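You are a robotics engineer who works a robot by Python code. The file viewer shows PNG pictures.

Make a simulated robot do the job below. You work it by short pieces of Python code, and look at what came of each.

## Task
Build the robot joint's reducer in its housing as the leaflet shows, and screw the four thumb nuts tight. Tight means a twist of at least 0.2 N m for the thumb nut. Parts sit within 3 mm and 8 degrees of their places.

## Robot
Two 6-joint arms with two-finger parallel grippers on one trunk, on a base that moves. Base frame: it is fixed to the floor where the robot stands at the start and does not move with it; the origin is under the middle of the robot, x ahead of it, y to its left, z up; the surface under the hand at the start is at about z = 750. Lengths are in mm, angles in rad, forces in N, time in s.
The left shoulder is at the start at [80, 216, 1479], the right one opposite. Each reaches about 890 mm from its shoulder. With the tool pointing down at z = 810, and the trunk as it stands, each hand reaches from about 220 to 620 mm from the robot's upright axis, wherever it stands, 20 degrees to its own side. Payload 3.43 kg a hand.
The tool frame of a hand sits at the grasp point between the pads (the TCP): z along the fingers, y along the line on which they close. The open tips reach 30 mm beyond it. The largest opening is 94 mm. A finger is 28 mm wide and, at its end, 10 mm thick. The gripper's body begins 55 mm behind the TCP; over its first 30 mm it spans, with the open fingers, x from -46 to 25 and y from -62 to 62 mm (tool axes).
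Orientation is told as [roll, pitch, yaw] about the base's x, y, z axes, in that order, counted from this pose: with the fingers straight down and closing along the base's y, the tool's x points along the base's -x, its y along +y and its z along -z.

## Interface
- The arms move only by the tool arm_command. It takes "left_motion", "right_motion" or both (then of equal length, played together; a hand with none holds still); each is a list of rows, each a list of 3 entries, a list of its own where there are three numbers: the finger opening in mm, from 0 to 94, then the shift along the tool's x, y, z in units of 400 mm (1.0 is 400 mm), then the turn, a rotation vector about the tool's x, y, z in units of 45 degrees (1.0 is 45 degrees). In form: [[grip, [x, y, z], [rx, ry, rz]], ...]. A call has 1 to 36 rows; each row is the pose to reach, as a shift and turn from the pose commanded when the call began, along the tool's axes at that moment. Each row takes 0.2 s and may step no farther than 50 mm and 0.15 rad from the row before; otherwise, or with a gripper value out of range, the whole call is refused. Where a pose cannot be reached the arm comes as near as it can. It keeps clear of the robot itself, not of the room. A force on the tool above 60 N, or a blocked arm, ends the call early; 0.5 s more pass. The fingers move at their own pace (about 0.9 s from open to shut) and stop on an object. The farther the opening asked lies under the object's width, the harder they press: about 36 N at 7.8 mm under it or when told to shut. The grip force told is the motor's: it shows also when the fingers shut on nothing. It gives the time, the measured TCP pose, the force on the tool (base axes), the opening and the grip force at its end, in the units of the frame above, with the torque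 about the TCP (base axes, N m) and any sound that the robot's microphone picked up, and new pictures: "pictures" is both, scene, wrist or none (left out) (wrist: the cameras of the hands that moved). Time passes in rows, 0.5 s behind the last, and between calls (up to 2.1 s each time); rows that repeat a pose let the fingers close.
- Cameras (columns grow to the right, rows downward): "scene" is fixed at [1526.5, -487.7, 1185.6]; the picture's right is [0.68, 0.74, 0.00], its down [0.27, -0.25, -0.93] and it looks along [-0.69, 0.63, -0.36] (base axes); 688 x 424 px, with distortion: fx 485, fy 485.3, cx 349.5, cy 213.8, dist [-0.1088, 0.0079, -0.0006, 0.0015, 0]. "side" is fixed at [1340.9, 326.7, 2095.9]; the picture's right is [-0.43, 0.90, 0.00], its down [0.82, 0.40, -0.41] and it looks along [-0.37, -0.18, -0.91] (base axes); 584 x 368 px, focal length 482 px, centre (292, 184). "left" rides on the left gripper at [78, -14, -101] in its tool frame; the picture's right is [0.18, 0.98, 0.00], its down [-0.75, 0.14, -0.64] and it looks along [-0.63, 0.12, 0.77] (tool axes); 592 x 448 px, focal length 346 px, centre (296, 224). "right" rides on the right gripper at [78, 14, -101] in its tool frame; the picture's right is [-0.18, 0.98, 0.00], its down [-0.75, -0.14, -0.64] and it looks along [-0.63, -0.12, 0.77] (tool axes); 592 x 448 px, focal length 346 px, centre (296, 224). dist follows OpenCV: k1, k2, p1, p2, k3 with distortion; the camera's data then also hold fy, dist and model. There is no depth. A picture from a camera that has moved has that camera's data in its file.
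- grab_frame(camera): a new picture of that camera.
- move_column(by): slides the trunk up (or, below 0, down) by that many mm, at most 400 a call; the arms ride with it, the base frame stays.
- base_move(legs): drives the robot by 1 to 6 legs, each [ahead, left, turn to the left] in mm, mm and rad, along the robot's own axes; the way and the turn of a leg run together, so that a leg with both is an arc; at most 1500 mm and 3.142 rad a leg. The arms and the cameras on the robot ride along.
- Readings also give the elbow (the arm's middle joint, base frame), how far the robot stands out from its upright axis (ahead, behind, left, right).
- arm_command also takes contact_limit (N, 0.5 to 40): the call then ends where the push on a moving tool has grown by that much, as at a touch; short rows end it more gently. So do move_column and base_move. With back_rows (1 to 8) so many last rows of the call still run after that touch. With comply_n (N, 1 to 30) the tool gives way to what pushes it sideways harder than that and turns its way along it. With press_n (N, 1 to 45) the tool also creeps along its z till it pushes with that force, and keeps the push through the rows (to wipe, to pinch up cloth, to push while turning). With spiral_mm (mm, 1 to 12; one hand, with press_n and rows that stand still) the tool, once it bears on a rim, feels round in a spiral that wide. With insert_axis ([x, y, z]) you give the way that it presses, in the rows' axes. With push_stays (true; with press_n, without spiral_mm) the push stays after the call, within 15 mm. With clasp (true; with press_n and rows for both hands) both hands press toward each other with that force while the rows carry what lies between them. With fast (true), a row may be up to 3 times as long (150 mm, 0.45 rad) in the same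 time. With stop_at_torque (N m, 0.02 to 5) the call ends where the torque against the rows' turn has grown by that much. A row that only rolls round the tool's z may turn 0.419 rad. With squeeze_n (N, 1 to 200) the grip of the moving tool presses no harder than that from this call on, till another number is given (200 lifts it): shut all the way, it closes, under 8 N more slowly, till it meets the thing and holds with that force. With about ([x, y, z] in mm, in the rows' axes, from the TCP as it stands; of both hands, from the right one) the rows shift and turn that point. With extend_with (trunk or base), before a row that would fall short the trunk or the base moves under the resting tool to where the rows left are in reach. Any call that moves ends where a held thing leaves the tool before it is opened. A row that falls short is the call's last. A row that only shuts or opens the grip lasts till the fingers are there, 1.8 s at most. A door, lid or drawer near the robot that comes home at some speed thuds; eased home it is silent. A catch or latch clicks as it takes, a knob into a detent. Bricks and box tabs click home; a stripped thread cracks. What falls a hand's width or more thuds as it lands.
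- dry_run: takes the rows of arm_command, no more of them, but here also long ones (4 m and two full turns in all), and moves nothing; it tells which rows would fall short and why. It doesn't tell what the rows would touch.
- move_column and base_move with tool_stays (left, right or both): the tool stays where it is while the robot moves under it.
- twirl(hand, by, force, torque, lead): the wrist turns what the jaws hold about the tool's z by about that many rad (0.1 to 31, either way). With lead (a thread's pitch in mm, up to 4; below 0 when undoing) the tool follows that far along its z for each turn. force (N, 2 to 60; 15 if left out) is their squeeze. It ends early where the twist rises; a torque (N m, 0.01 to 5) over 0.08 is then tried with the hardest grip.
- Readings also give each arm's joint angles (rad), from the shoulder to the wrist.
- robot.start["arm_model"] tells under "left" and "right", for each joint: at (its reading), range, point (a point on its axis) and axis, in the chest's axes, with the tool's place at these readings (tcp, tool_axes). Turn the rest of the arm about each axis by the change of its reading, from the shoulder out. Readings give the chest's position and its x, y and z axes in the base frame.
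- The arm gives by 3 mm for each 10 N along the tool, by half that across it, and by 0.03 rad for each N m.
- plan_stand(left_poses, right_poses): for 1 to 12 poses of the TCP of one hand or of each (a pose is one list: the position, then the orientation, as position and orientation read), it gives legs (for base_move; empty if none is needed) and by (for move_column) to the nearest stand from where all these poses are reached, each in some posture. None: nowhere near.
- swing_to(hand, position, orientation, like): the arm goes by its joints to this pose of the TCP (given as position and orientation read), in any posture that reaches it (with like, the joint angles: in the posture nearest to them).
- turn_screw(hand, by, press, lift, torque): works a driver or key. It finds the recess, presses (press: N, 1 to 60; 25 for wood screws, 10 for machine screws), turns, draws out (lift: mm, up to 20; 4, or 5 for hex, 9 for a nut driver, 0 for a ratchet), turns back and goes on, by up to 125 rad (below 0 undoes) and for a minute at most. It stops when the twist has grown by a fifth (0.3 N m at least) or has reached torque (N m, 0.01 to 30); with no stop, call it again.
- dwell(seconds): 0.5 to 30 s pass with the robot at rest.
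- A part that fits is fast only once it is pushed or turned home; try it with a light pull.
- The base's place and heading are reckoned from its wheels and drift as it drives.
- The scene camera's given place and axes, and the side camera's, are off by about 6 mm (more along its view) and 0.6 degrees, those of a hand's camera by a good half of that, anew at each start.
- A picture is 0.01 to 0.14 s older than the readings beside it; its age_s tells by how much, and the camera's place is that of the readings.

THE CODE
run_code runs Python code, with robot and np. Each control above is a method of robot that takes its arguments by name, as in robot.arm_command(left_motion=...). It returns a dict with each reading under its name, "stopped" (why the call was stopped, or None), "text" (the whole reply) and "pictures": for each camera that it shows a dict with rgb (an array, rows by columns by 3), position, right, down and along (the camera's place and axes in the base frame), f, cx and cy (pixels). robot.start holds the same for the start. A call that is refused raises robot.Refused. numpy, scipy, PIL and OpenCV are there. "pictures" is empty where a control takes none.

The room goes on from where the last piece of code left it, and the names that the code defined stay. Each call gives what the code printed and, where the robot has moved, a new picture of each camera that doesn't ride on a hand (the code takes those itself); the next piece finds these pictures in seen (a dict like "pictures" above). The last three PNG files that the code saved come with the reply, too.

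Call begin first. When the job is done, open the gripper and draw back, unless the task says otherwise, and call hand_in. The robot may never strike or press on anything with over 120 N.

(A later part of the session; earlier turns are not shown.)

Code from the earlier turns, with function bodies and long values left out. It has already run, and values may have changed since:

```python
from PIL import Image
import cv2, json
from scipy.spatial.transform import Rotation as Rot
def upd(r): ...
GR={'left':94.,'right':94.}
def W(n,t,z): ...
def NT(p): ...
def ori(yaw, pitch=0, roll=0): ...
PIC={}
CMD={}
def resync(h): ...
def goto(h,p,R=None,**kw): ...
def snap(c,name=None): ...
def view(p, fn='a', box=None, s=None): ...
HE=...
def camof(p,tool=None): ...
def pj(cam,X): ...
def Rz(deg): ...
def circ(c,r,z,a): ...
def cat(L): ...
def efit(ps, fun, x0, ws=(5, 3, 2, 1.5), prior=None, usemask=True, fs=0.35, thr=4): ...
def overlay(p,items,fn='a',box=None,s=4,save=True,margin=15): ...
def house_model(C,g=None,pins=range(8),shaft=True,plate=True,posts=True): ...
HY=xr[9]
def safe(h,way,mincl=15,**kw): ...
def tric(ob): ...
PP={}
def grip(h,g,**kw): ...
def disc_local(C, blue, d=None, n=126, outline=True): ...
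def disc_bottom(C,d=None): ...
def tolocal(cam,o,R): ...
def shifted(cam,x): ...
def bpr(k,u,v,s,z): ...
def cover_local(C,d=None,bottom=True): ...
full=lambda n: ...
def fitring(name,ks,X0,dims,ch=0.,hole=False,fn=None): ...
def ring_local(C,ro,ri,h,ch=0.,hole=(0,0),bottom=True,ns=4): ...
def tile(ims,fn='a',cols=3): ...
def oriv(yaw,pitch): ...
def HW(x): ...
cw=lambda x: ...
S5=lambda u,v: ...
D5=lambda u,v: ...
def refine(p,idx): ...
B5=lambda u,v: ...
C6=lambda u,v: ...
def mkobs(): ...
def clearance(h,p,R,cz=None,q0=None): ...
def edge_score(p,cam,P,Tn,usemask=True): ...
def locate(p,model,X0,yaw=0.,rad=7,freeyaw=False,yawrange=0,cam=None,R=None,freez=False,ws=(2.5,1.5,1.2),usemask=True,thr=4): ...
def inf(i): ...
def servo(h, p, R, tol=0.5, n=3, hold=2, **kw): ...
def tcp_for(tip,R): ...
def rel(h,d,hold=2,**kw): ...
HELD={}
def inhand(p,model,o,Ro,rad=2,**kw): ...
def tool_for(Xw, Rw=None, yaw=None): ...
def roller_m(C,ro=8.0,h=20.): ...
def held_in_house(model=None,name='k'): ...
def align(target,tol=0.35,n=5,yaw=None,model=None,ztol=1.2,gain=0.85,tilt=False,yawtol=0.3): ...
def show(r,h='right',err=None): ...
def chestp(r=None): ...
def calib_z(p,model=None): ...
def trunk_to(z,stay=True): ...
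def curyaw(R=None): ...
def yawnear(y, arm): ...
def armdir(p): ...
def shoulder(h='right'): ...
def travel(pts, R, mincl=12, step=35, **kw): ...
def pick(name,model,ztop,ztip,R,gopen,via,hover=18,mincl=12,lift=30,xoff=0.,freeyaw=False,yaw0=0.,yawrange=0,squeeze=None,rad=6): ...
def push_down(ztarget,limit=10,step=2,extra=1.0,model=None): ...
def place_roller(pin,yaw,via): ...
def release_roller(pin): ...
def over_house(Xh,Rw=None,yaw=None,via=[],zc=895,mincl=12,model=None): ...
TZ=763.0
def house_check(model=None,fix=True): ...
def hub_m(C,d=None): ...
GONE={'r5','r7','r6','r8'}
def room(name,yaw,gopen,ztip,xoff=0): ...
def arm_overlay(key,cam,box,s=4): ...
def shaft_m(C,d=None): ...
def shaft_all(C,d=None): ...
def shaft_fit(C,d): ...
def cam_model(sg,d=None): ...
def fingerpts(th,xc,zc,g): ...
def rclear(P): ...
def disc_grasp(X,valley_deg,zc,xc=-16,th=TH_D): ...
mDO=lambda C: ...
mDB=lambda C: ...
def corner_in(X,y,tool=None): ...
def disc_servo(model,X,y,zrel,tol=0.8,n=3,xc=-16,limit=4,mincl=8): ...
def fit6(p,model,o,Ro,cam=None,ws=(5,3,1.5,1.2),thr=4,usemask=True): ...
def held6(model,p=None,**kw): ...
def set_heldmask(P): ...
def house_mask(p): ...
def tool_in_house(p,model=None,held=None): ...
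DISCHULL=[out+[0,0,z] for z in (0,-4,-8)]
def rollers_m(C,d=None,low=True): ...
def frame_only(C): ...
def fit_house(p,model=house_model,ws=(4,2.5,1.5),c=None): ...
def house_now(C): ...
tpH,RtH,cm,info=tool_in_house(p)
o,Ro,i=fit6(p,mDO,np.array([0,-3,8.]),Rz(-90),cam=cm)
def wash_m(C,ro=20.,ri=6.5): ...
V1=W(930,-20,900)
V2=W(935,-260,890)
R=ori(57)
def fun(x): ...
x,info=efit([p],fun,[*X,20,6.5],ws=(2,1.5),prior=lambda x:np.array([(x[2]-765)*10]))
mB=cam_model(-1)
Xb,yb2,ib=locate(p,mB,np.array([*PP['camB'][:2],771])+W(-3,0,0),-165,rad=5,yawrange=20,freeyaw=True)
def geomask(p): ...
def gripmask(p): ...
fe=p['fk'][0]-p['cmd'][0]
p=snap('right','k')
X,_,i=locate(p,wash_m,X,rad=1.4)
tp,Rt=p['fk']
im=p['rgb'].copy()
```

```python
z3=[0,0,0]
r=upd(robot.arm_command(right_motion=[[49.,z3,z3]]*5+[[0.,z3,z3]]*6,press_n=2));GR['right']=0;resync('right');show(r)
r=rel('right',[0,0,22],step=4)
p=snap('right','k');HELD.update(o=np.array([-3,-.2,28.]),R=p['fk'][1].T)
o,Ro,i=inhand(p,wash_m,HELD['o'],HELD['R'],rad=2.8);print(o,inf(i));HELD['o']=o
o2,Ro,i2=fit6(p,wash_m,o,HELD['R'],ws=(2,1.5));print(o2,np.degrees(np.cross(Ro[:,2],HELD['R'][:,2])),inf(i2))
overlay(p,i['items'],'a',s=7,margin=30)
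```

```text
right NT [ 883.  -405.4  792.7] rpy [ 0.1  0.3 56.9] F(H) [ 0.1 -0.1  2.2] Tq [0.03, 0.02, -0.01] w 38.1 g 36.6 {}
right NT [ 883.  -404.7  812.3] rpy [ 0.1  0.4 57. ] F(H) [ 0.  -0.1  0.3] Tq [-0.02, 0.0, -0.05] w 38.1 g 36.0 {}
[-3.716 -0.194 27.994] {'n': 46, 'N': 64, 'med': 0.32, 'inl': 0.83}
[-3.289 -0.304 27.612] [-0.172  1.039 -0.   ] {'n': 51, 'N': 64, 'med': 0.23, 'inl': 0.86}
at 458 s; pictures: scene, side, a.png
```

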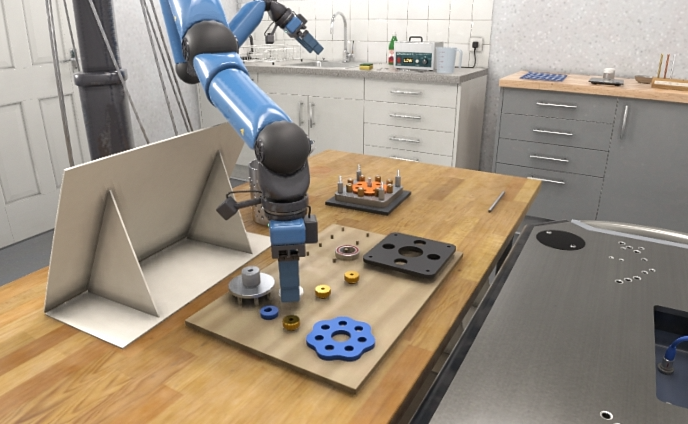

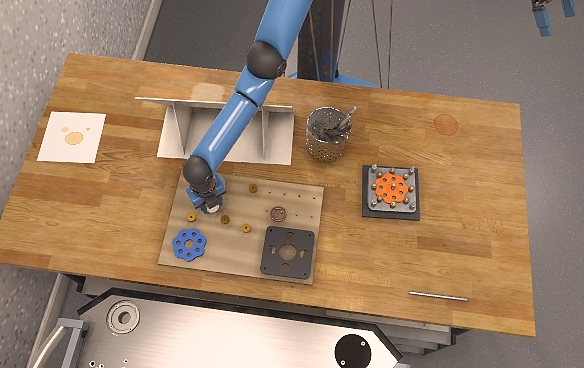

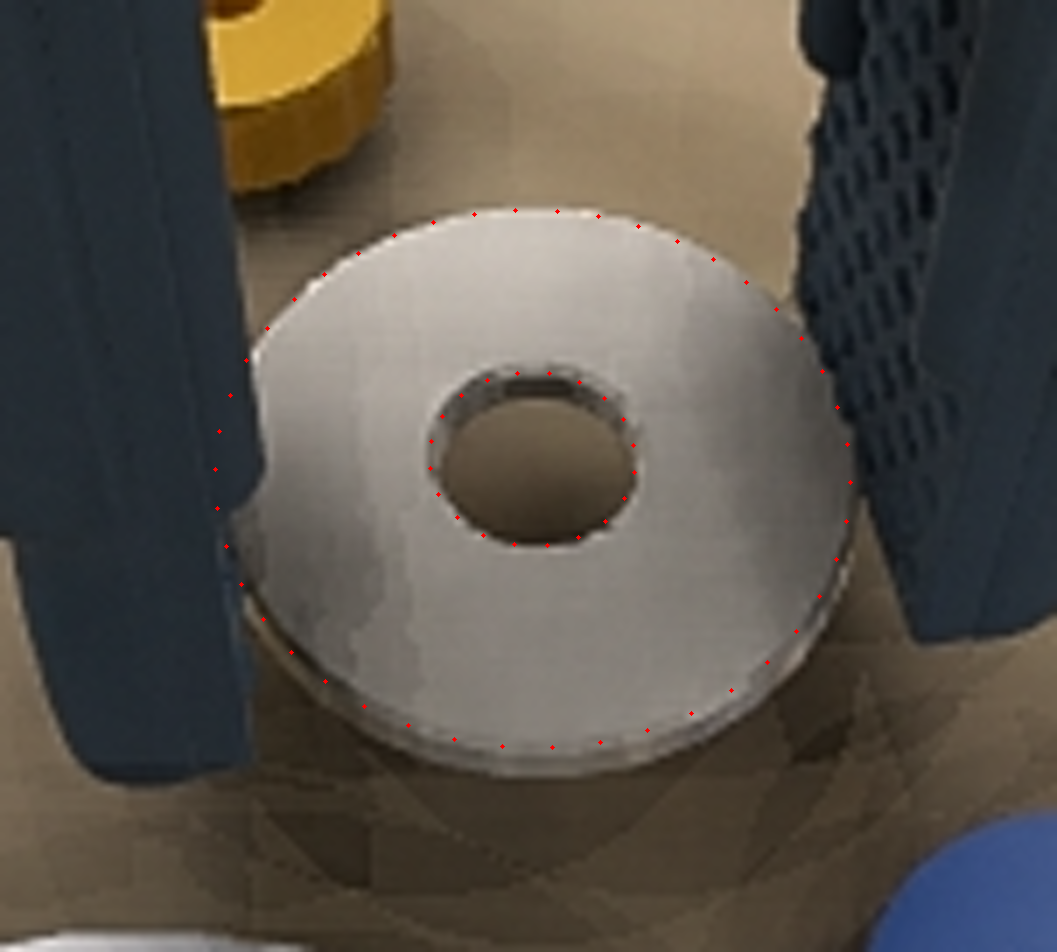

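```python
GONE.add('wash');HELD['o']=np.array([-3.5,-.25,27.8])
set_heldmask([circ((0,0),20,z,full(30))[0] for z in (0,-2)])
safe('right',[(CMD['right'][0]+W(10,0,60),None)],mincl=5,quiet=True,step=20)
over_house([0,0,42],yaw=40,via=[V2,V1])
align([0,0,36],tol=0.8,gain=0.6)
push_down(23,limit=3,extra=0)
X,Ro,e=align([0,0,22.5],tol=0.3,gain=0.6,n=7)
view(PIC['k'],'a',box=(220,220,400,380),s=5)
X,r=push_down(15,limit=3,extra=0,step=1.2)
view(PIC['k'],'b',box=(220,220,400,380),s=5)
```

```text
house check [-0.3  0.1 -0.4] {'n': 215, 'N': 428, 'med': 0.22, 'inl': 0.76}
  e [-1.04 -0.59 -5.67] eyaw 0.00 tilt [-0.16 -0.05] {'n': 235, 'N': 428, 'med': 0.29, 'inl': 0.77}
  e [ 0.1  -0.13  0.26] eyaw 0.00 tilt [-0.14 -0.05] {'n': 237, 'N': 428, 'med': 0.27, 'inl': 0.77}
right NT [756.8 115.  832.4] rpy [ 0.   0.5 40. ] F(H) [-0.3  0.3  0.3] Tq [0.0, 0.01, 0.01] w 38.1 g 35.9 {}
 now [-0.6   0.14 23.32] {'n': 247, 'N': 428, 'med': 0.32, 'inl': 0.77}
  e [ 0.59 -0.16 -0.83] eyaw 0.00 tilt [-0.21 -0.02] {'n': 244, 'N': 428, 'med': 0.33, 'inl': 0.76}
  e [ 0.52 -0.3   0.02] eyaw 0.00 tilt [-0.19 -0.05] {'n': 248, 'N': 428, 'med': 0.3, 'inl': 0.76}
  e [ 0.45 -0.37 -0.11] eyaw 0.00 tilt [-0.15 -0.11] {'n': 247, 'N': 428, 'med': 0.34, 'inl': 0.74}
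  e [-1.04  0.08  0.24] eyaw 0.00 tilt [-0.25 -0.06] {'n': 240, 'N': 428, 'med': 0.27, 'inl': 0.79}
  e [ 0.58  0.72 -0.27] eyaw 0.00 tilt [-0.23 -0.03] {'n': 241, 'N': 428, 'med': 0.28, 'inl': 0.78}
  e [-0.46  0.16  0.42] eyaw 0.00 tilt [-0.15 -0.08] {'n': 245, 'N': 428, 'med': 0.28, 'inl': 0.77}
  e [-0.05 -0.84  0.72] eyaw 0.00 tilt [-0.2  -0.01] {'n': 245, 'N': 428, 'med': 0.27, 'inl': 0.78}
  e [0.29 0.51 0.14] eyaw 0.00 tilt [-0.2  -0.01] {'n': 240, 'N': 428, 'med': 0.29, 'inl': 0.77}
right NT [758.2 114.9 825.6] rpy [ 0.1  0.3 40. ] F(H) [1.8 0.8 0.4] Tq [0.05, -0.04, 0.0] w 38.1 g 35.8 {}
 now [ 0.83  0.21 16.44] {'n': 240, 'N': 428, 'med': 0.3, 'inl': 0.77}
at 476 s; pictures: scene, side, a.png, b.png
```

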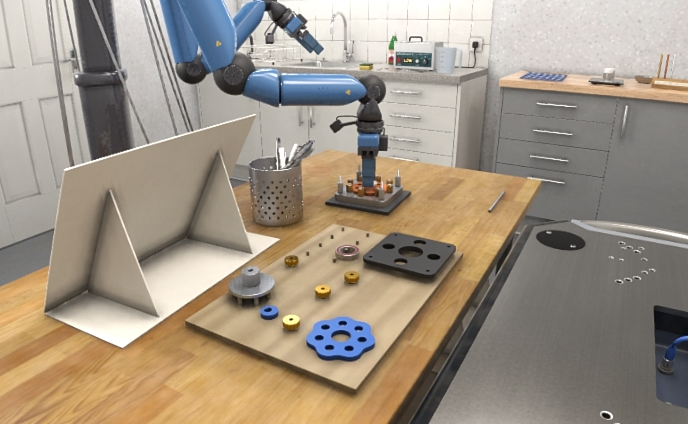

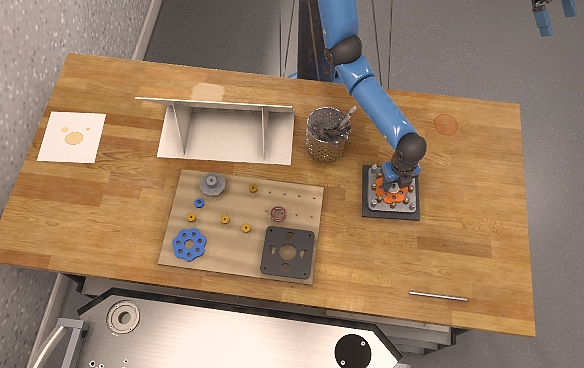

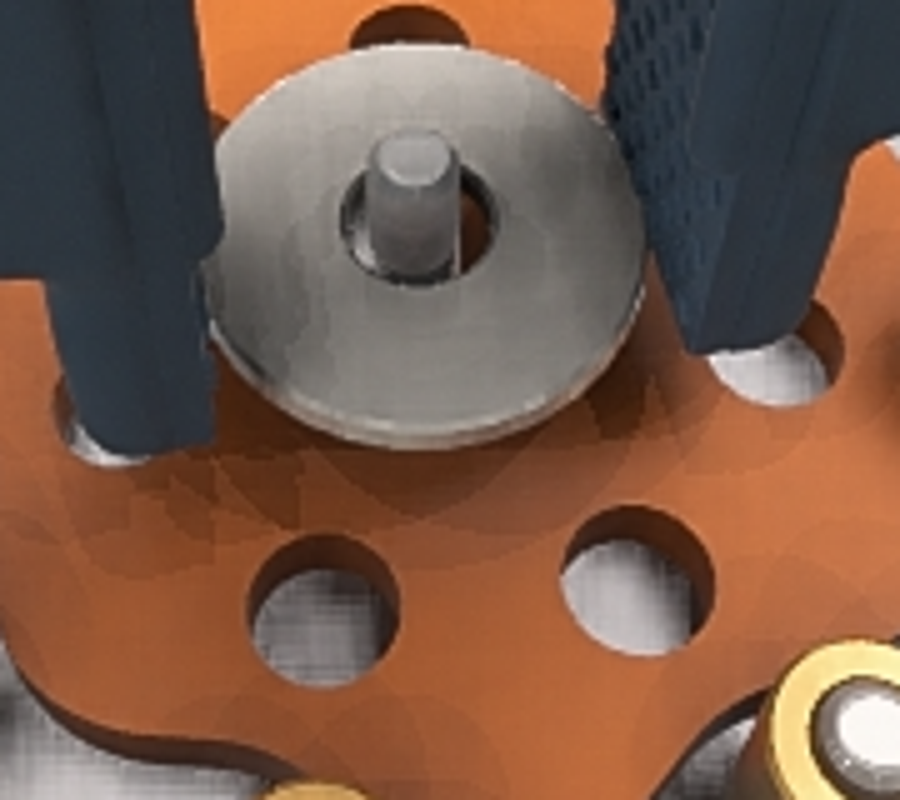

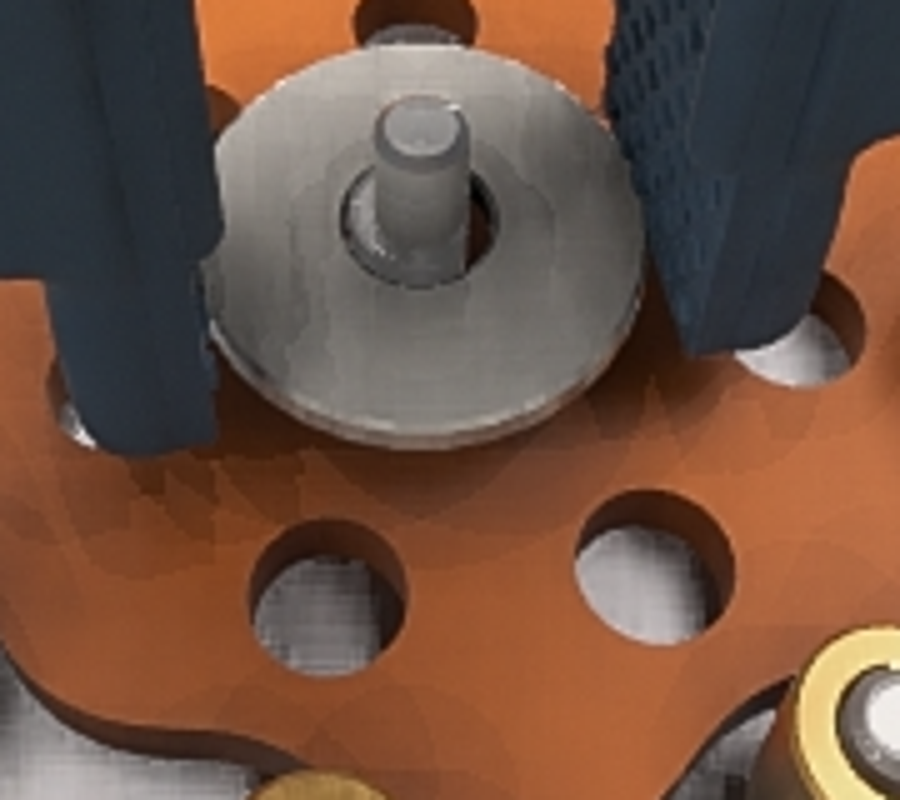

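```python
X,r=push_down(8.5,limit=4,extra=1.2,step=1)
grip('right',47);set_heldmask(None);rel('right',[0,0,65],step=12,quiet=True)
p=snap('right','k');tpH,RtH,cm,info=tool_in_house(p);print('fk err',NT(HW(tpH)-p['fk'][0]).round(2),inf(info))
o,Ro,i=fit6(p,wash_m,np.array([0,0,9.5]),np.eye(3),cam=cm);print('washer',o,Rot.from_matrix(Ro).as_euler('xyz',degrees=True),inf(i))
view(p,'a',box=(150,180,470,448),s=3.5)
PP['camB']=Xb;Xo=Xb-Rz(yb2)@[3,0,0];PP['camB']=Xo
print([(y,room('camB',y,38,764)) for y in range(-110,80,15)]);PP['camB']=Xb
for cz in (1400,1408,1416): print(clearance('right',tcp_for([*Xb[:2],765],ori(-60)),ori(-60),cz,q0=[1.3,.7,0,.5,0,-1,.3]))
```

```text
right NT [759.3 114.7 818.5] rpy [ 0.1  0.4 40. ] F(H) [1.3 0.5 0.5] Tq [0.04, 0.0, 0.01] w 38.1 g 35.9 {'stopped': 'stopped in row 11 (right han'}
 now [ 1.04 -0.12  9.23] {'n': 239, 'N': 428, 'med': 0.32, 'inl': 0.81}
fk err [-0.97 -0.11 -0.54] {'n': 244, 'N': 428, 'med': 0.26, 'inl': 0.8}
washer [ 0.396 -0.265  9.434] [-0.823 -1.594 -0.   ] {'n': 58, 'N': 64, 'med': 0.17, 'inl': 0.88}
[(-110, (-1.2, 'hub')), (-95, (-0.1, 'hub')), (-80, (-2.7, 'hub')), (-65, (-2.4, 'hub')), (-50, (1.9, 'hub')), (-35, (8.8, 'hub')), (-20, (14.3, 'hub')), (-5, (16.1, 'hub')), (10, (11.8, 'hub')), (25, (4.7, 'hub')), (40, (-0.9, 'hub')), (55, (-3.1, 'hub')), (70, (-1.2, 'hub'))]
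(np.float64(0.0), {'upper': 71, 'fore': 12, 'wrist': 143, 'hand': 110, 'cam': 187}, array([ 1.417,  0.655,  0.   ,  0.595, -0.   , -1.25 ,  0.794]))
(np.float64(0.0), {'upper': 84, 'fore': 23, 'wrist': 143, 'hand': 110, 'cam': 187}, array([ 1.417,  0.685,  0.   ,  0.51 , -0.   , -1.195,  0.794]))
(np.float64(0.0), {'upper': 102, 'fore': 38, 'wrist': 143, 'hand': 110, 'cam': 187}, array([ 1.417,  0.734,  0.   ,  0.386, -0.   , -1.119,  0.794]))
at 481 s; pictures: scene, side, a.png
```

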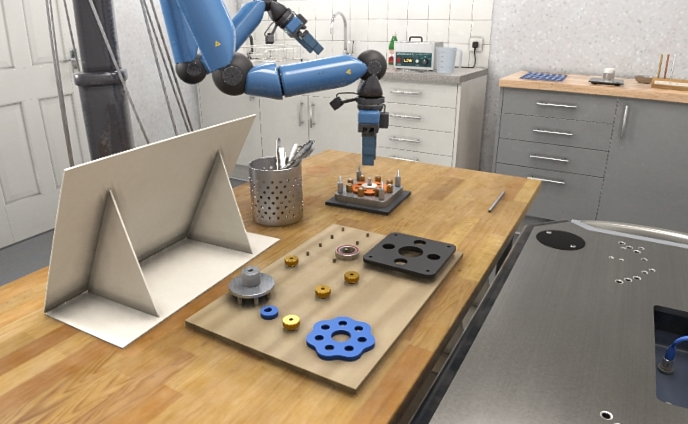

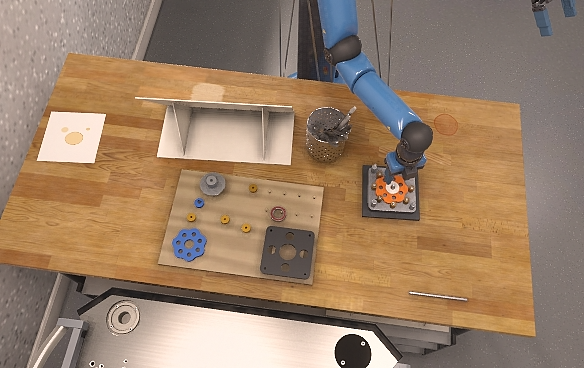

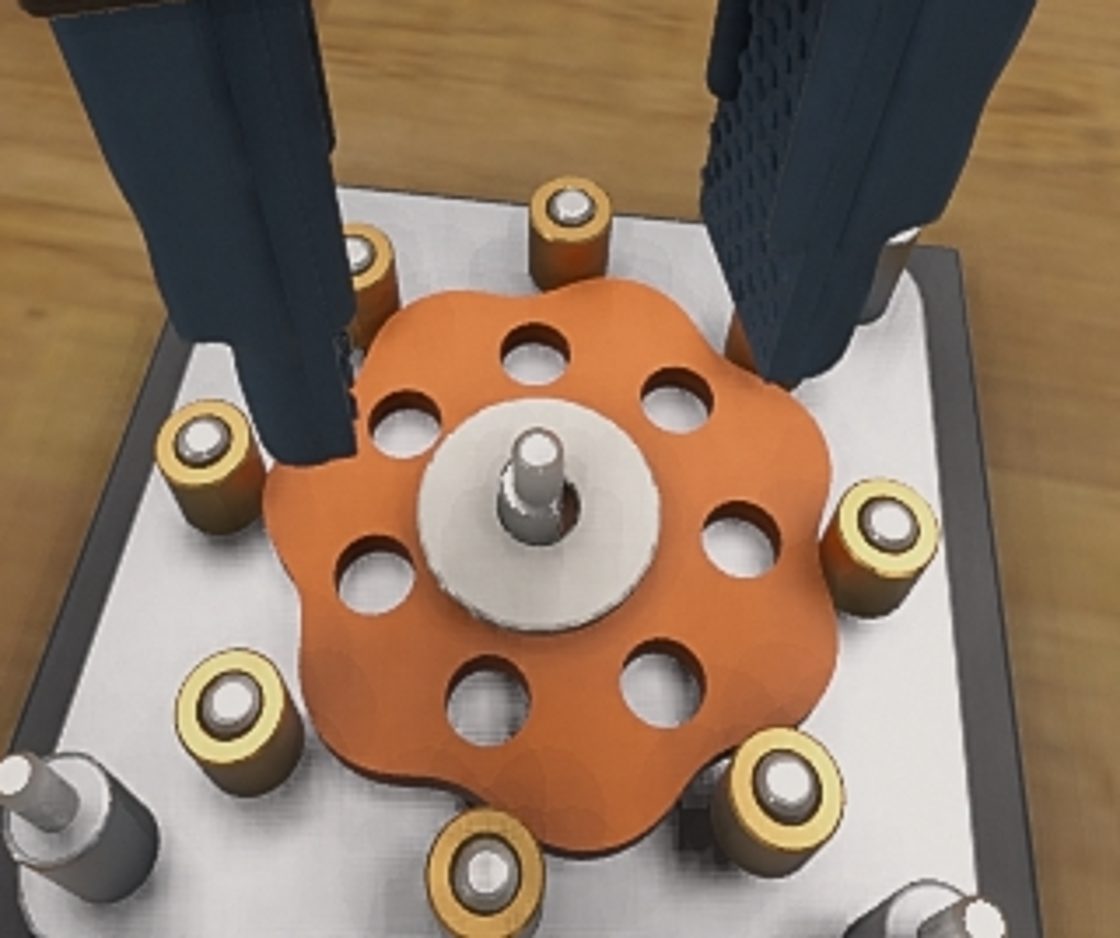

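```python
trunk_to(1413);house_check()
pick('camB',mB,TZ+8,TZ+2.0,ori(5),40,[V1,V2,W(900,-420,875)],hover=22,xoff=-3,freeyaw=True,yaw0=-173,rad=4,mincl=3);GONE.add('camB')
for fz in (False,True):
    o,Ro,i=inhand(PIC['pk2'],mB,HELD['o'],HELD['R'],rad=0,freeyaw=True,freez=fz);print(o,np.degrees(np.arctan2(Ro[1,0],Ro[0,0])),inf(i),i['sd'])
```

```text
trunk 1413.3 1413.6 None [759.3 115.8 883.4]
 house check [-0.6  0.  -0.7] {'n': 246, 'N': 428, 'med': 0.26, 'inl': 0.79}
camB [ 871.  -446.6  771. ] -173.8 {'n': 83, 'N': 85, 'med': 0.15, 'inl': 1.0}
 before grip [ 2.98  1.46 24.34] {'n': 79, 'N': 85, 'med': 0.15, 'inl': 0.97}
 width 26.9 35.7 [0.1, 0.0, -0.1]
 in hand [ 2.75 -0.22 24.22] {'n': 56, 'N': 85, 'med': 0.14, 'inl': 0.95} 26.9
[ 2.751 -0.219 24.218] 0.23228548261293422 {'n': 55, 'N': 85, 'med': 0.14, 'inl': 0.98} [0.043 0.079 0.013 1.515]
[ 3.211 -0.127 23.441] -0.10577227926517957 {'n': 56, 'N': 85, 'med': 0.11, 'inl': 1.0} [0.228 0.089 0.376 1.563]
at 492 s; pictures: scene, side, a.png
```

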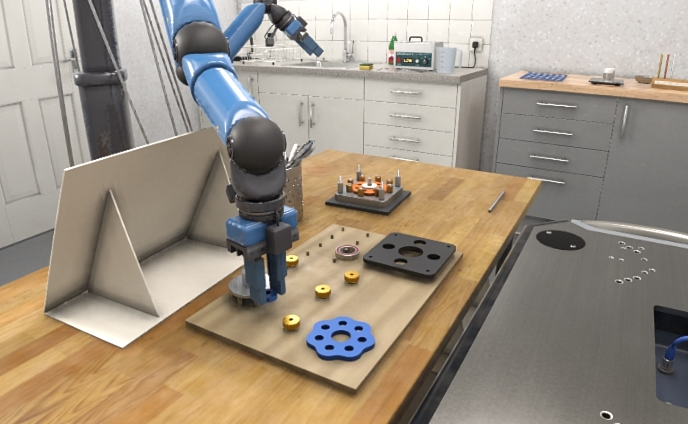

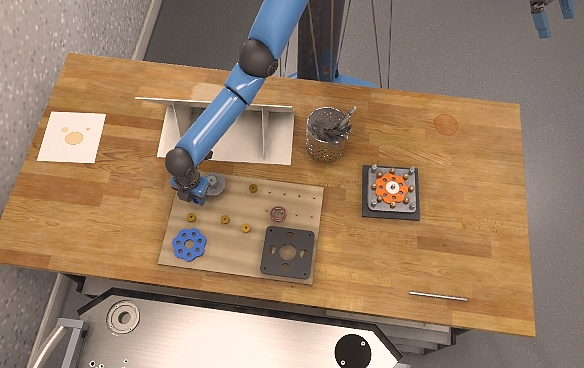

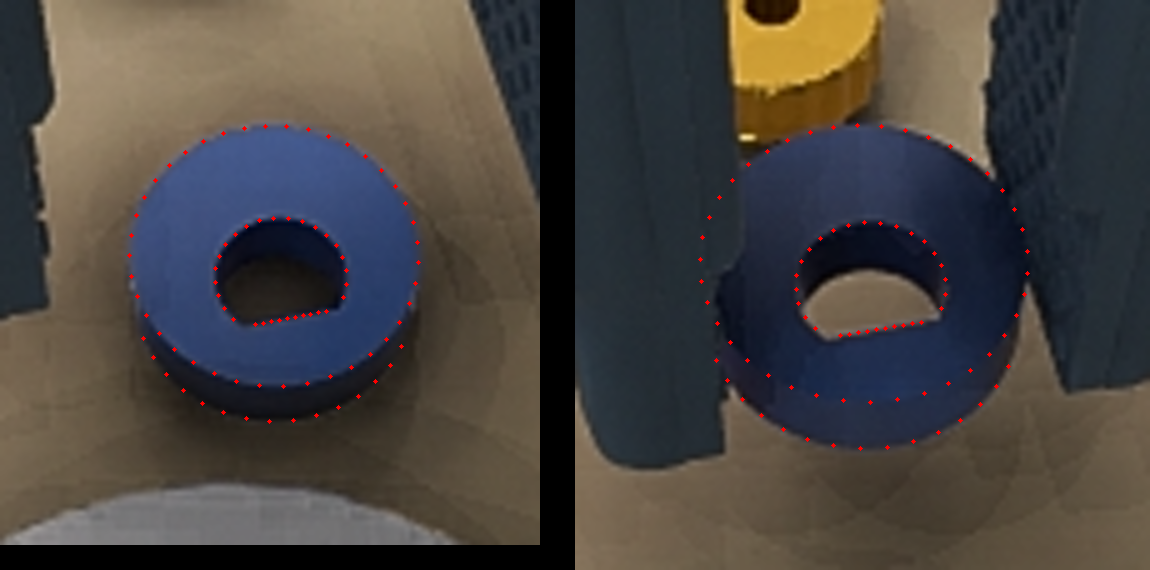

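```python
HELD['o']=np.array([3.05,-0.15,23.7]);set_heldmask([circ((-3,0),14,z,full(30))[0] for z in (0,-4,-8)])
safe('right',[(CMD['right'][0]+W(15,0,55),None)],mincl=3,quiet=True,step=20)
trunk_to(1450)
over_house([0,0,46],Rw=Rz(HY-90),via=[W(920,-260,900),W(910,-20,900)])
align([0,0,42],yaw=-90,tol=0.8,gain=0.6,yawtol=0.6)
push_down(29,limit=4,extra=0)
X,Ro,e=align([0,0,28.3],yaw=-90,tol=0.3,gain=0.5,yawtol=0.7,n=9)
p=PIC['k'];view(p,'a',box=(240,230,380,360),s=6)
X,r=push_down(22,limit=6,extra=0,step=1.5)
if X[2]<24.5 and not r['stopped']: X,r=push_down(17.3,limit=6,extra=1.2,step=1.2)
view(PIC['k'],'b',box=(200,200,420,400),s=4)
```

```text
trunk 1449.6 1449.2 None [ 888.7 -447.8  878.2]
 house check [-0.3 -0.4 -0.4] {'n': 207, 'N': 428, 'med': 0.24, 'inl': 0.82}
  e [ 1.33  0.18 -2.66] eyaw 0.33 tilt [0.18 0.37] {'n': 251, 'N': 428, 'med': 0.26, 'inl': 0.8}
  e [ 0.17 -0.28  0.23] eyaw -0.21 tilt [0.24 0.19] {'n': 252, 'N': 428, 'med': 0.25, 'inl': 0.78}
right NT [761.2 119.5 834.4] rpy [  0.2   0.2 112.2] F(H) [ 1.  -0.1  0.5] Tq [0.03, -0.02, -0.03] w 26.9 g 35.9 {}
 now [ 0.51  0.21 28.8 ] {'n': 258, 'N': 428, 'med': 0.25, 'inl': 0.79}
  e [-0.52 -0.22 -0.51] eyaw -0.16 tilt [0.29 0.28] {'n': 258, 'N': 428, 'med': 0.25, 'inl': 0.79}
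  e [ 0.23 -0.06  0.66] eyaw -0.19 tilt [0.21 0.29] {'n': 261, 'N': 428, 'med': 0.28, 'inl': 0.77}
right NT [760.9 119.2 828.4] rpy [  0.1   0.1 112.2] F(H) [ 0.1  0.4 -0.2] Tq [0.06, -0.06, 0.0] w 26.9 g 36.3 {}
 now [-0.23  0.01 22.39] {'n': 265, 'N': 428, 'med': 0.26, 'inl': 0.79}
right NT [761.1 119.3 825.4] rpy [  0.1   0.1 112.2] F(H) [0.6 0.4 1.6] Tq [0.05, 0.01, -0.02] w 26.9 g 36.3 {'stopped': 'stopped in row 6 (right hand'}
 now [-0.24 -0.   19.41] {'n': 259, 'N': 428, 'med': 0.29, 'inl': 0.78}
at 507 s; pictures: scene, side, a.png, b.png
```

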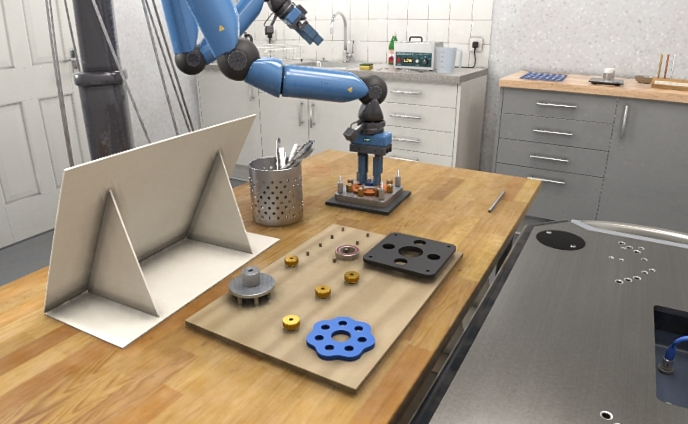

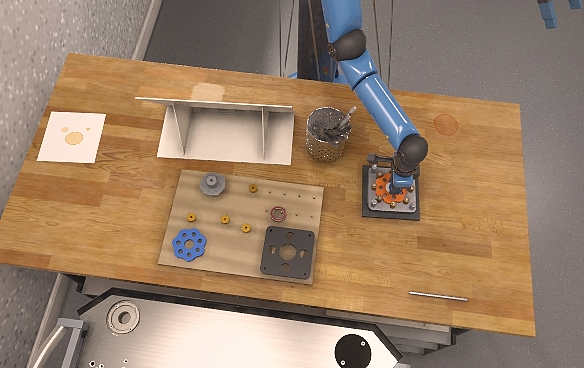

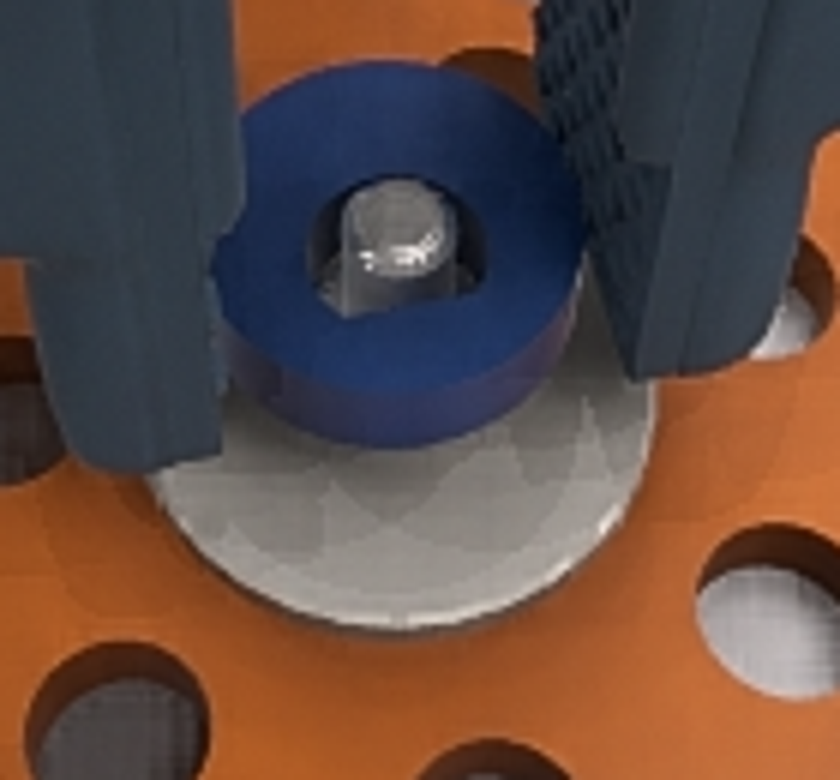

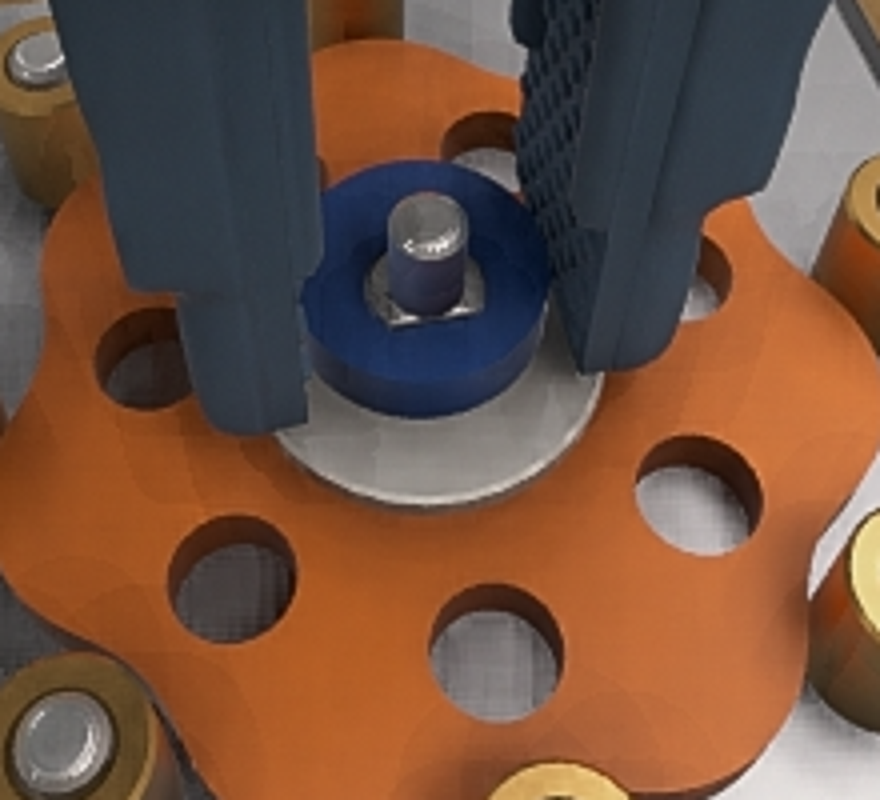

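```python
grip('right',38);set_heldmask(None);rel('right',[0,0,52],step=12,quiet=True)
p=snap('right','k');tpH,RtH,cm,info=tool_in_house(p);print('fk err',NT(HW(tpH)-p['fk'][0]).round(2),inf(info))
o,Ro,i=fit6(p,mB,np.array([0,0,18.5]),Rz(-90),cam=cm);print('camB',o,Rot.from_matrix(Ro).as_euler('xyz',degrees=True),inf(i))
view(p,'a',box=(150,180,470,448),s=3.5)
for v in (-200.45,-200.45+51.43):
  for th in (22,):
    tp,R=disc_grasp(PP['discB'],v,764,th=th)
    for cz in (1290,1300,1308,1316,1324,1335,1350):
        print(v,cz,[ (lambda a:(float(a[0]),min(a[1].values()),round(float(a[2][3]),2)))(clearance('right',tp+[0,0,dz],R,cz,q0=[1.2,.7,0,.5,0,-.8,0])) for dz in (0,12,25,50,80)])
```

```text
fk err [-0.78  0.69 -0.13] {'n': 230, 'N': 428, 'med': 0.27, 'inl': 0.79}
camB [ 0.345  0.497 18.339] [  0.585   0.375 -78.428] {'n': 73, 'N': 85, 'med': 0.14, 'inl': 0.99}
-200.45 1290 [(0.0, -3, 0.61), (0.0, -8, 0.69), (0.0, -12, 0.75), (0.0, -16, 0.86), (0.0, -16, 0.95)]
-200.45 1300 [(0.0, 14, 0.54), (0.0, 6, 0.63), (0.0, 1, 0.7), (0.0, -5, 0.82), (0.0, -6, 0.92)]
-200.45 1308 [(0.0, 30, 0.46), (0.0, 19, 0.57), (0.0, 12, 0.66), (0.0, 4, 0.78), (0.0, 2, 0.9)]
-200.45 1316 [(0.0, 50, 0.33), (0.0, 34, 0.5), (0.0, 24, 0.61), (0.0, 14, 0.75), (0.0, 10, 0.87)]
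-200.45 1324 [(2.5, 66, 0.22), (0.0, 49, 0.41), (0.0, 36, 0.55), (0.0, 24, 0.71), (0.0, 19, 0.84)]
-200.45 1335 [(7.6, 67, 0.22), (2.1, 74, 0.22), (0.0, 55, 0.43), (0.0, 39, 0.65), (0.0, 31, 0.8)]
-200.45 1350 [(14.7, 69, 0.22), (9.0, 76, 0.22), (3.0, 83, 0.22), (0.0, 59, 0.54), (0.0, 49, 0.73)]
-149.01999999999998 1290 [(0.0, 36, 0.35), (0.0, 20, 0.5), (0.0, 11, 0.6), (0.0, 3, 0.73), (0.0, 0, 0.84)]
-149.01999999999998 1300 [(2.7, 54, 0.22), (0.0, 40, 0.38), (0.0, 27, 0.53), (0.0, 16, 0.68), (0.0, 11, 0.81)]
-149.01999999999998 1308 [(6.0, 55, 0.22), (1.1, 62, 0.22), (0.0, 40, 0.45), (0.0, 26, 0.64), (0.0, 19, 0.78)]
-149.01999999999998 1316 [(9.4, 56, 0.22), (4.3, 63, 0.22), (0.0, 57, 0.33), (0.0, 37, 0.59), (0.0, 29, 0.75)]
-149.01999999999998 1324 [(12.8, 57, 0.22), (7.7, 64, 0.22), (2.3, 71, 0.22), (0.0, 47, 0.53), (0.0, 38, 0.71)]
-149.01999999999998 1335 [(17.7, 58, 0.22), (12.4, 65, 0.22), (6.8, 73, 0.22), (0.0, 63, 0.43), (0.0, 51, 0.66)]
-149.01999999999998 1350 [(24.6, 60, 0.22), (19.1, 67, 0.22), (13.3, 74, 0.22), (2.7, 89, 0.22), (0.0, 67, 0.56)]
at 510 s; pictures: scene, side, a.png
```

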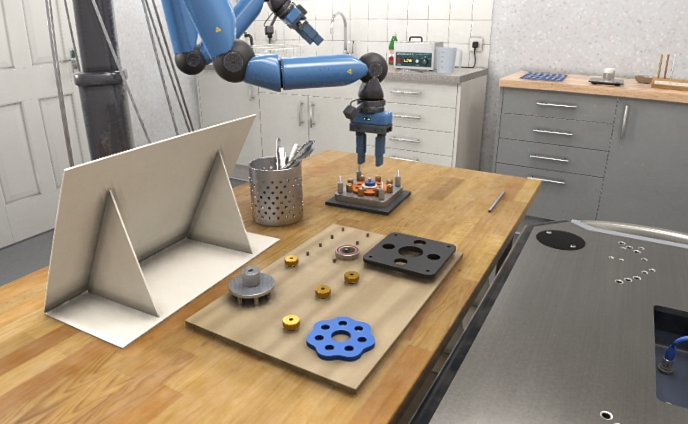

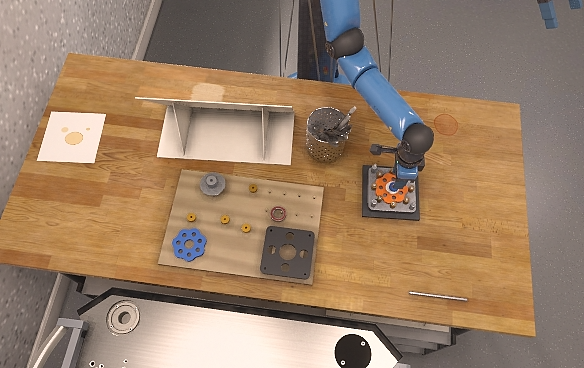

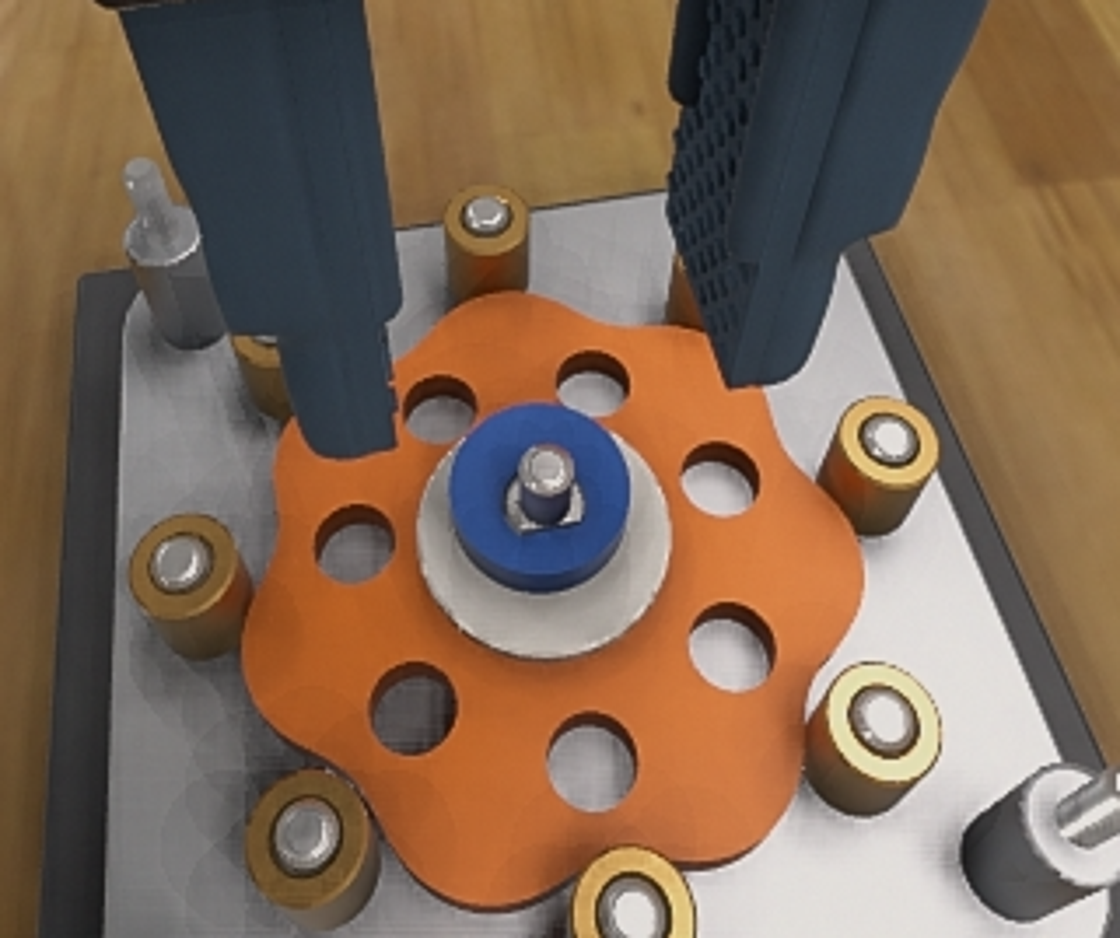

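```python
tp,R=disc_grasp(PP['discB'],-200.45,764)
trunk_to(1425)
travel([W(900,20,915),W(1000,-180,920),W(1000,-400,935)],R,g=94)
trunk_to(1385);safe('right',[(tp+[0,0,100],R)],quiet=True);trunk_to(1352);safe('right',[(tp+[0,0,54],R)],quiet=True)
trunk_to(1328,stay=False)
print(clearance('right',*CMD['right']))
p=snap('right','k');X,y,i=locate(p,mDB,PP['discB'],-200.45,rad=5,yawrange=4,freeyaw=True,freez=True,ws=(4,2.5,1.5,1.2));print(NT(X),y,inf(i),corner_in(X,y))
overlay(p,i['items'],'a',s=3,margin=50)
```

```text
trunk 1424.8 1424.7 None [760.8 119.1 876.6]
trunk 1385.8 1386.7 None [1000.6 -399.1  935. ]
trunk 1352.2 1352.3 None [1017.6 -459.   895.8]
trunk 1328.4 1328.7 None [1016.1 -461.9  827.5]
(np.float64(0.0), {'upper': 39, 'fore': 38, 'wrist': 229, 'hand': 256, 'cam': 245}, array([ 1.292,  0.827,  0.   ,  0.564, -0.105, -1.016,  0.272]))
[1001.219 -449.76   770.766] -200.3644812163807 {'n': 195, 'N': 248, 'med': 0.17, 'inl': 0.98} [-17.576   0.501  23.634]
at 522 s; pictures: scene, side, a.png
```

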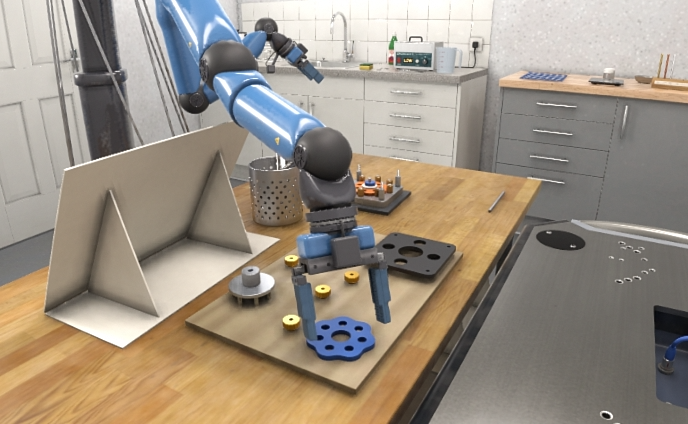

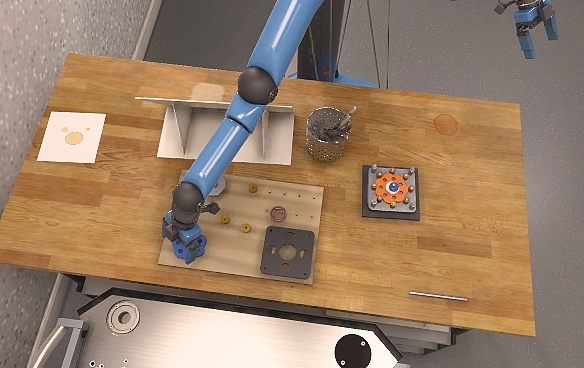

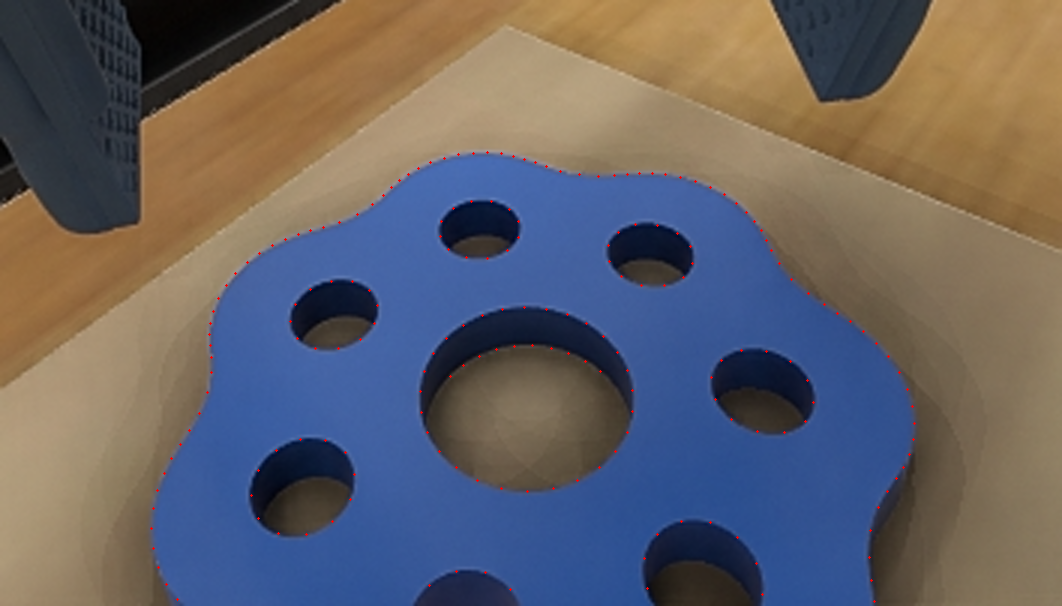

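```python
trunk_to(1312,stay=False)
X,y=disc_servo(mDB,X,y,4,tol=1.2,n=2,mincl=5)
X,y=disc_servo(mDB,X,y,-6.4,tol=0.7,n=4,mincl=5)
tp,Rt=PIC['k']['fk'];HELD.update(o=Rt.T@(X-tp),R=Rt.T@Rz(y))
c=corner_in(X,y);assert abs(c[0]+16)<1.5 and c[2]<-5.2
r=grip('right',0);show(r);held6(mDB)
r=rel('right',[0,0,10],step=2);i=held6(mDB)
overlay(PIC['k'],i['items'],'a',s=3,margin=40)
```

```text
trunk 1311.8 1311.5 None [1016.4 -462.1  811.9]
 corner [-17.48   0.53   7.14] eyaw 0.35 {'n': 218, 'N': 248, 'med': 0.2, 'inl': 0.97}
 corner [-16.42  -0.21   4.1 ] eyaw 0.31 {'n': 222, 'N': 248, 'med': 0.19, 'inl': 0.99}
 corner [-16.41  -0.21   4.11] eyaw 0.31 {'n': 222, 'N': 248, 'med': 0.19, 'inl': 0.99}
 corner [-15.29   0.24  -6.81] eyaw 0.33 {'n': 240, 'N': 248, 'med': 0.21, 'inl': 0.97}
 corner [-15.78  -0.07  -5.64] eyaw 0.33 {'n': 237, 'N': 248, 'med': 0.22, 'inl': 0.97}
 corner [-15.72  -0.16  -6.4 ] eyaw 0.29 {'n': 238, 'N': 248, 'med': 0.2, 'inl': 0.97}
right NT [1016.2 -460.5  799.2] rpy [  0.  -22.2 -20.9] F(H) [ 0.2  0.1 -0.2] Tq [0.02, -0.01, -0.04] w 83.6 g 36.0 {}
 in hand [26.19 -0.35 17.93] turned [0.18 0.13 0.05] corner [-15.84  -0.07  -6.58] {'n': 223, 'N': 248, 'med': 0.17, 'inl': 0.98}
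right NT [1015.5 -458.8  809.5] rpy [ -0.  -22.2 -20.8] F(H) [ 0.3 -0.2 -0.2] Tq [0.03, -0.03, 0.03] w 83.6 g 35.6 {}
 in hand [26.17 -0.38 18.01] turned [-0.04  0.04  0.03] corner [-15.78  -0.1   -6.53] {'n': 223, 'N': 248, 'med': 0.17, 'inl': 0.96}
at 530 s; pictures: scene, side, a.png
```

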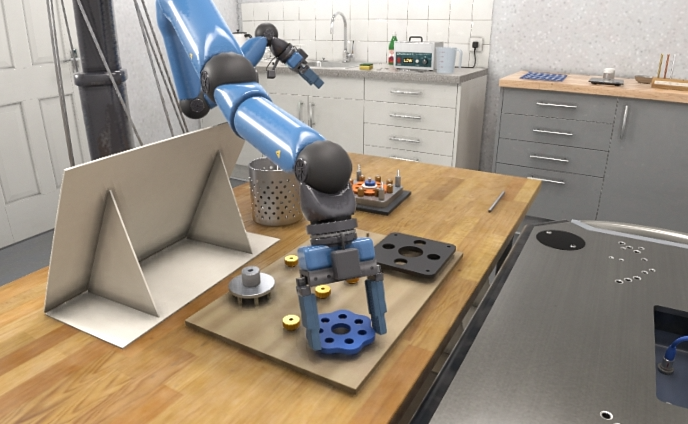

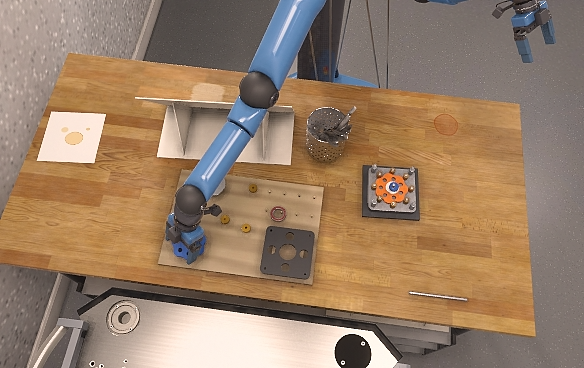

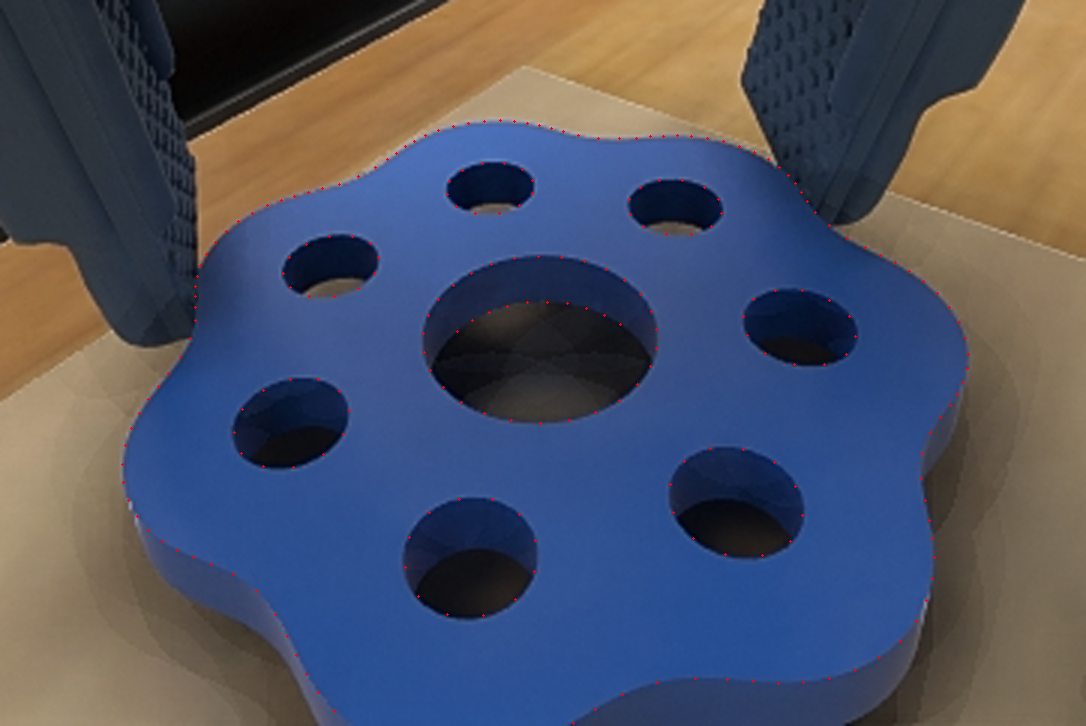

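```python
GONE.add('discB');set_heldmask(DISCHULL)
trunk_to(1425,stay=False)
safe('right',[(W(995,-380,925),None)],quiet=True,step=25);trunk_to(1450)
tp,R=tool_for(HW([0,3,75]),Rz(HY+90))
travel([W(990,-180,925),W(900,40,915),tp+Rz(HY)@[0,75,5]],R,step=28)
house_check()
goto('right',tp,R,step=15,hold=2,quiet=True);i=held6(mDB)
r=rel('right',[0,0,-32],step=5,contact_limit=4)
X,Ro,e=align([0,3.1,30.5],yaw=90,tol=0.3,gain=0.55,yawtol=0.35,n=8)
p=PIC['k'];overlay(p,[(p['cmH'],*house_now(p['cmH'][0])),(p['cmH'],*circ((0,0),2.9,30.7,full(12)))],'a',s=3,box=(90,200,592,448))
```

```text
trunk 1424.5 1424.0 None [1015.4 -460.2  923.5]
trunk 1448.6 1447.2 None [ 992.4 -380.   923.8]
 house check [ 0.2 -1.2 -0.5] {'n': 54, 'N': 428, 'med': 0.22, 'inl': 0.94}
Traceback (most recent call last):
  File "code100", line 7, in <module>
    house_check()
    ~~~~~~~~~~~^^
  File "code64", line 9, in house_check
    overlay(p,[(cm,*(model or house_now)(cm[0]))],'c',s=2,box=(0,0,592,448));raise RuntimeError('housing not where expected')
                                                                             ^^^^^^^^^^^^^^^^^^^^^^^^^^^^^^^^^^^^^^^^^^^^^^^^
RuntimeError: housing not where expected
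at 540 s; pictures: scene, side, c.png
```

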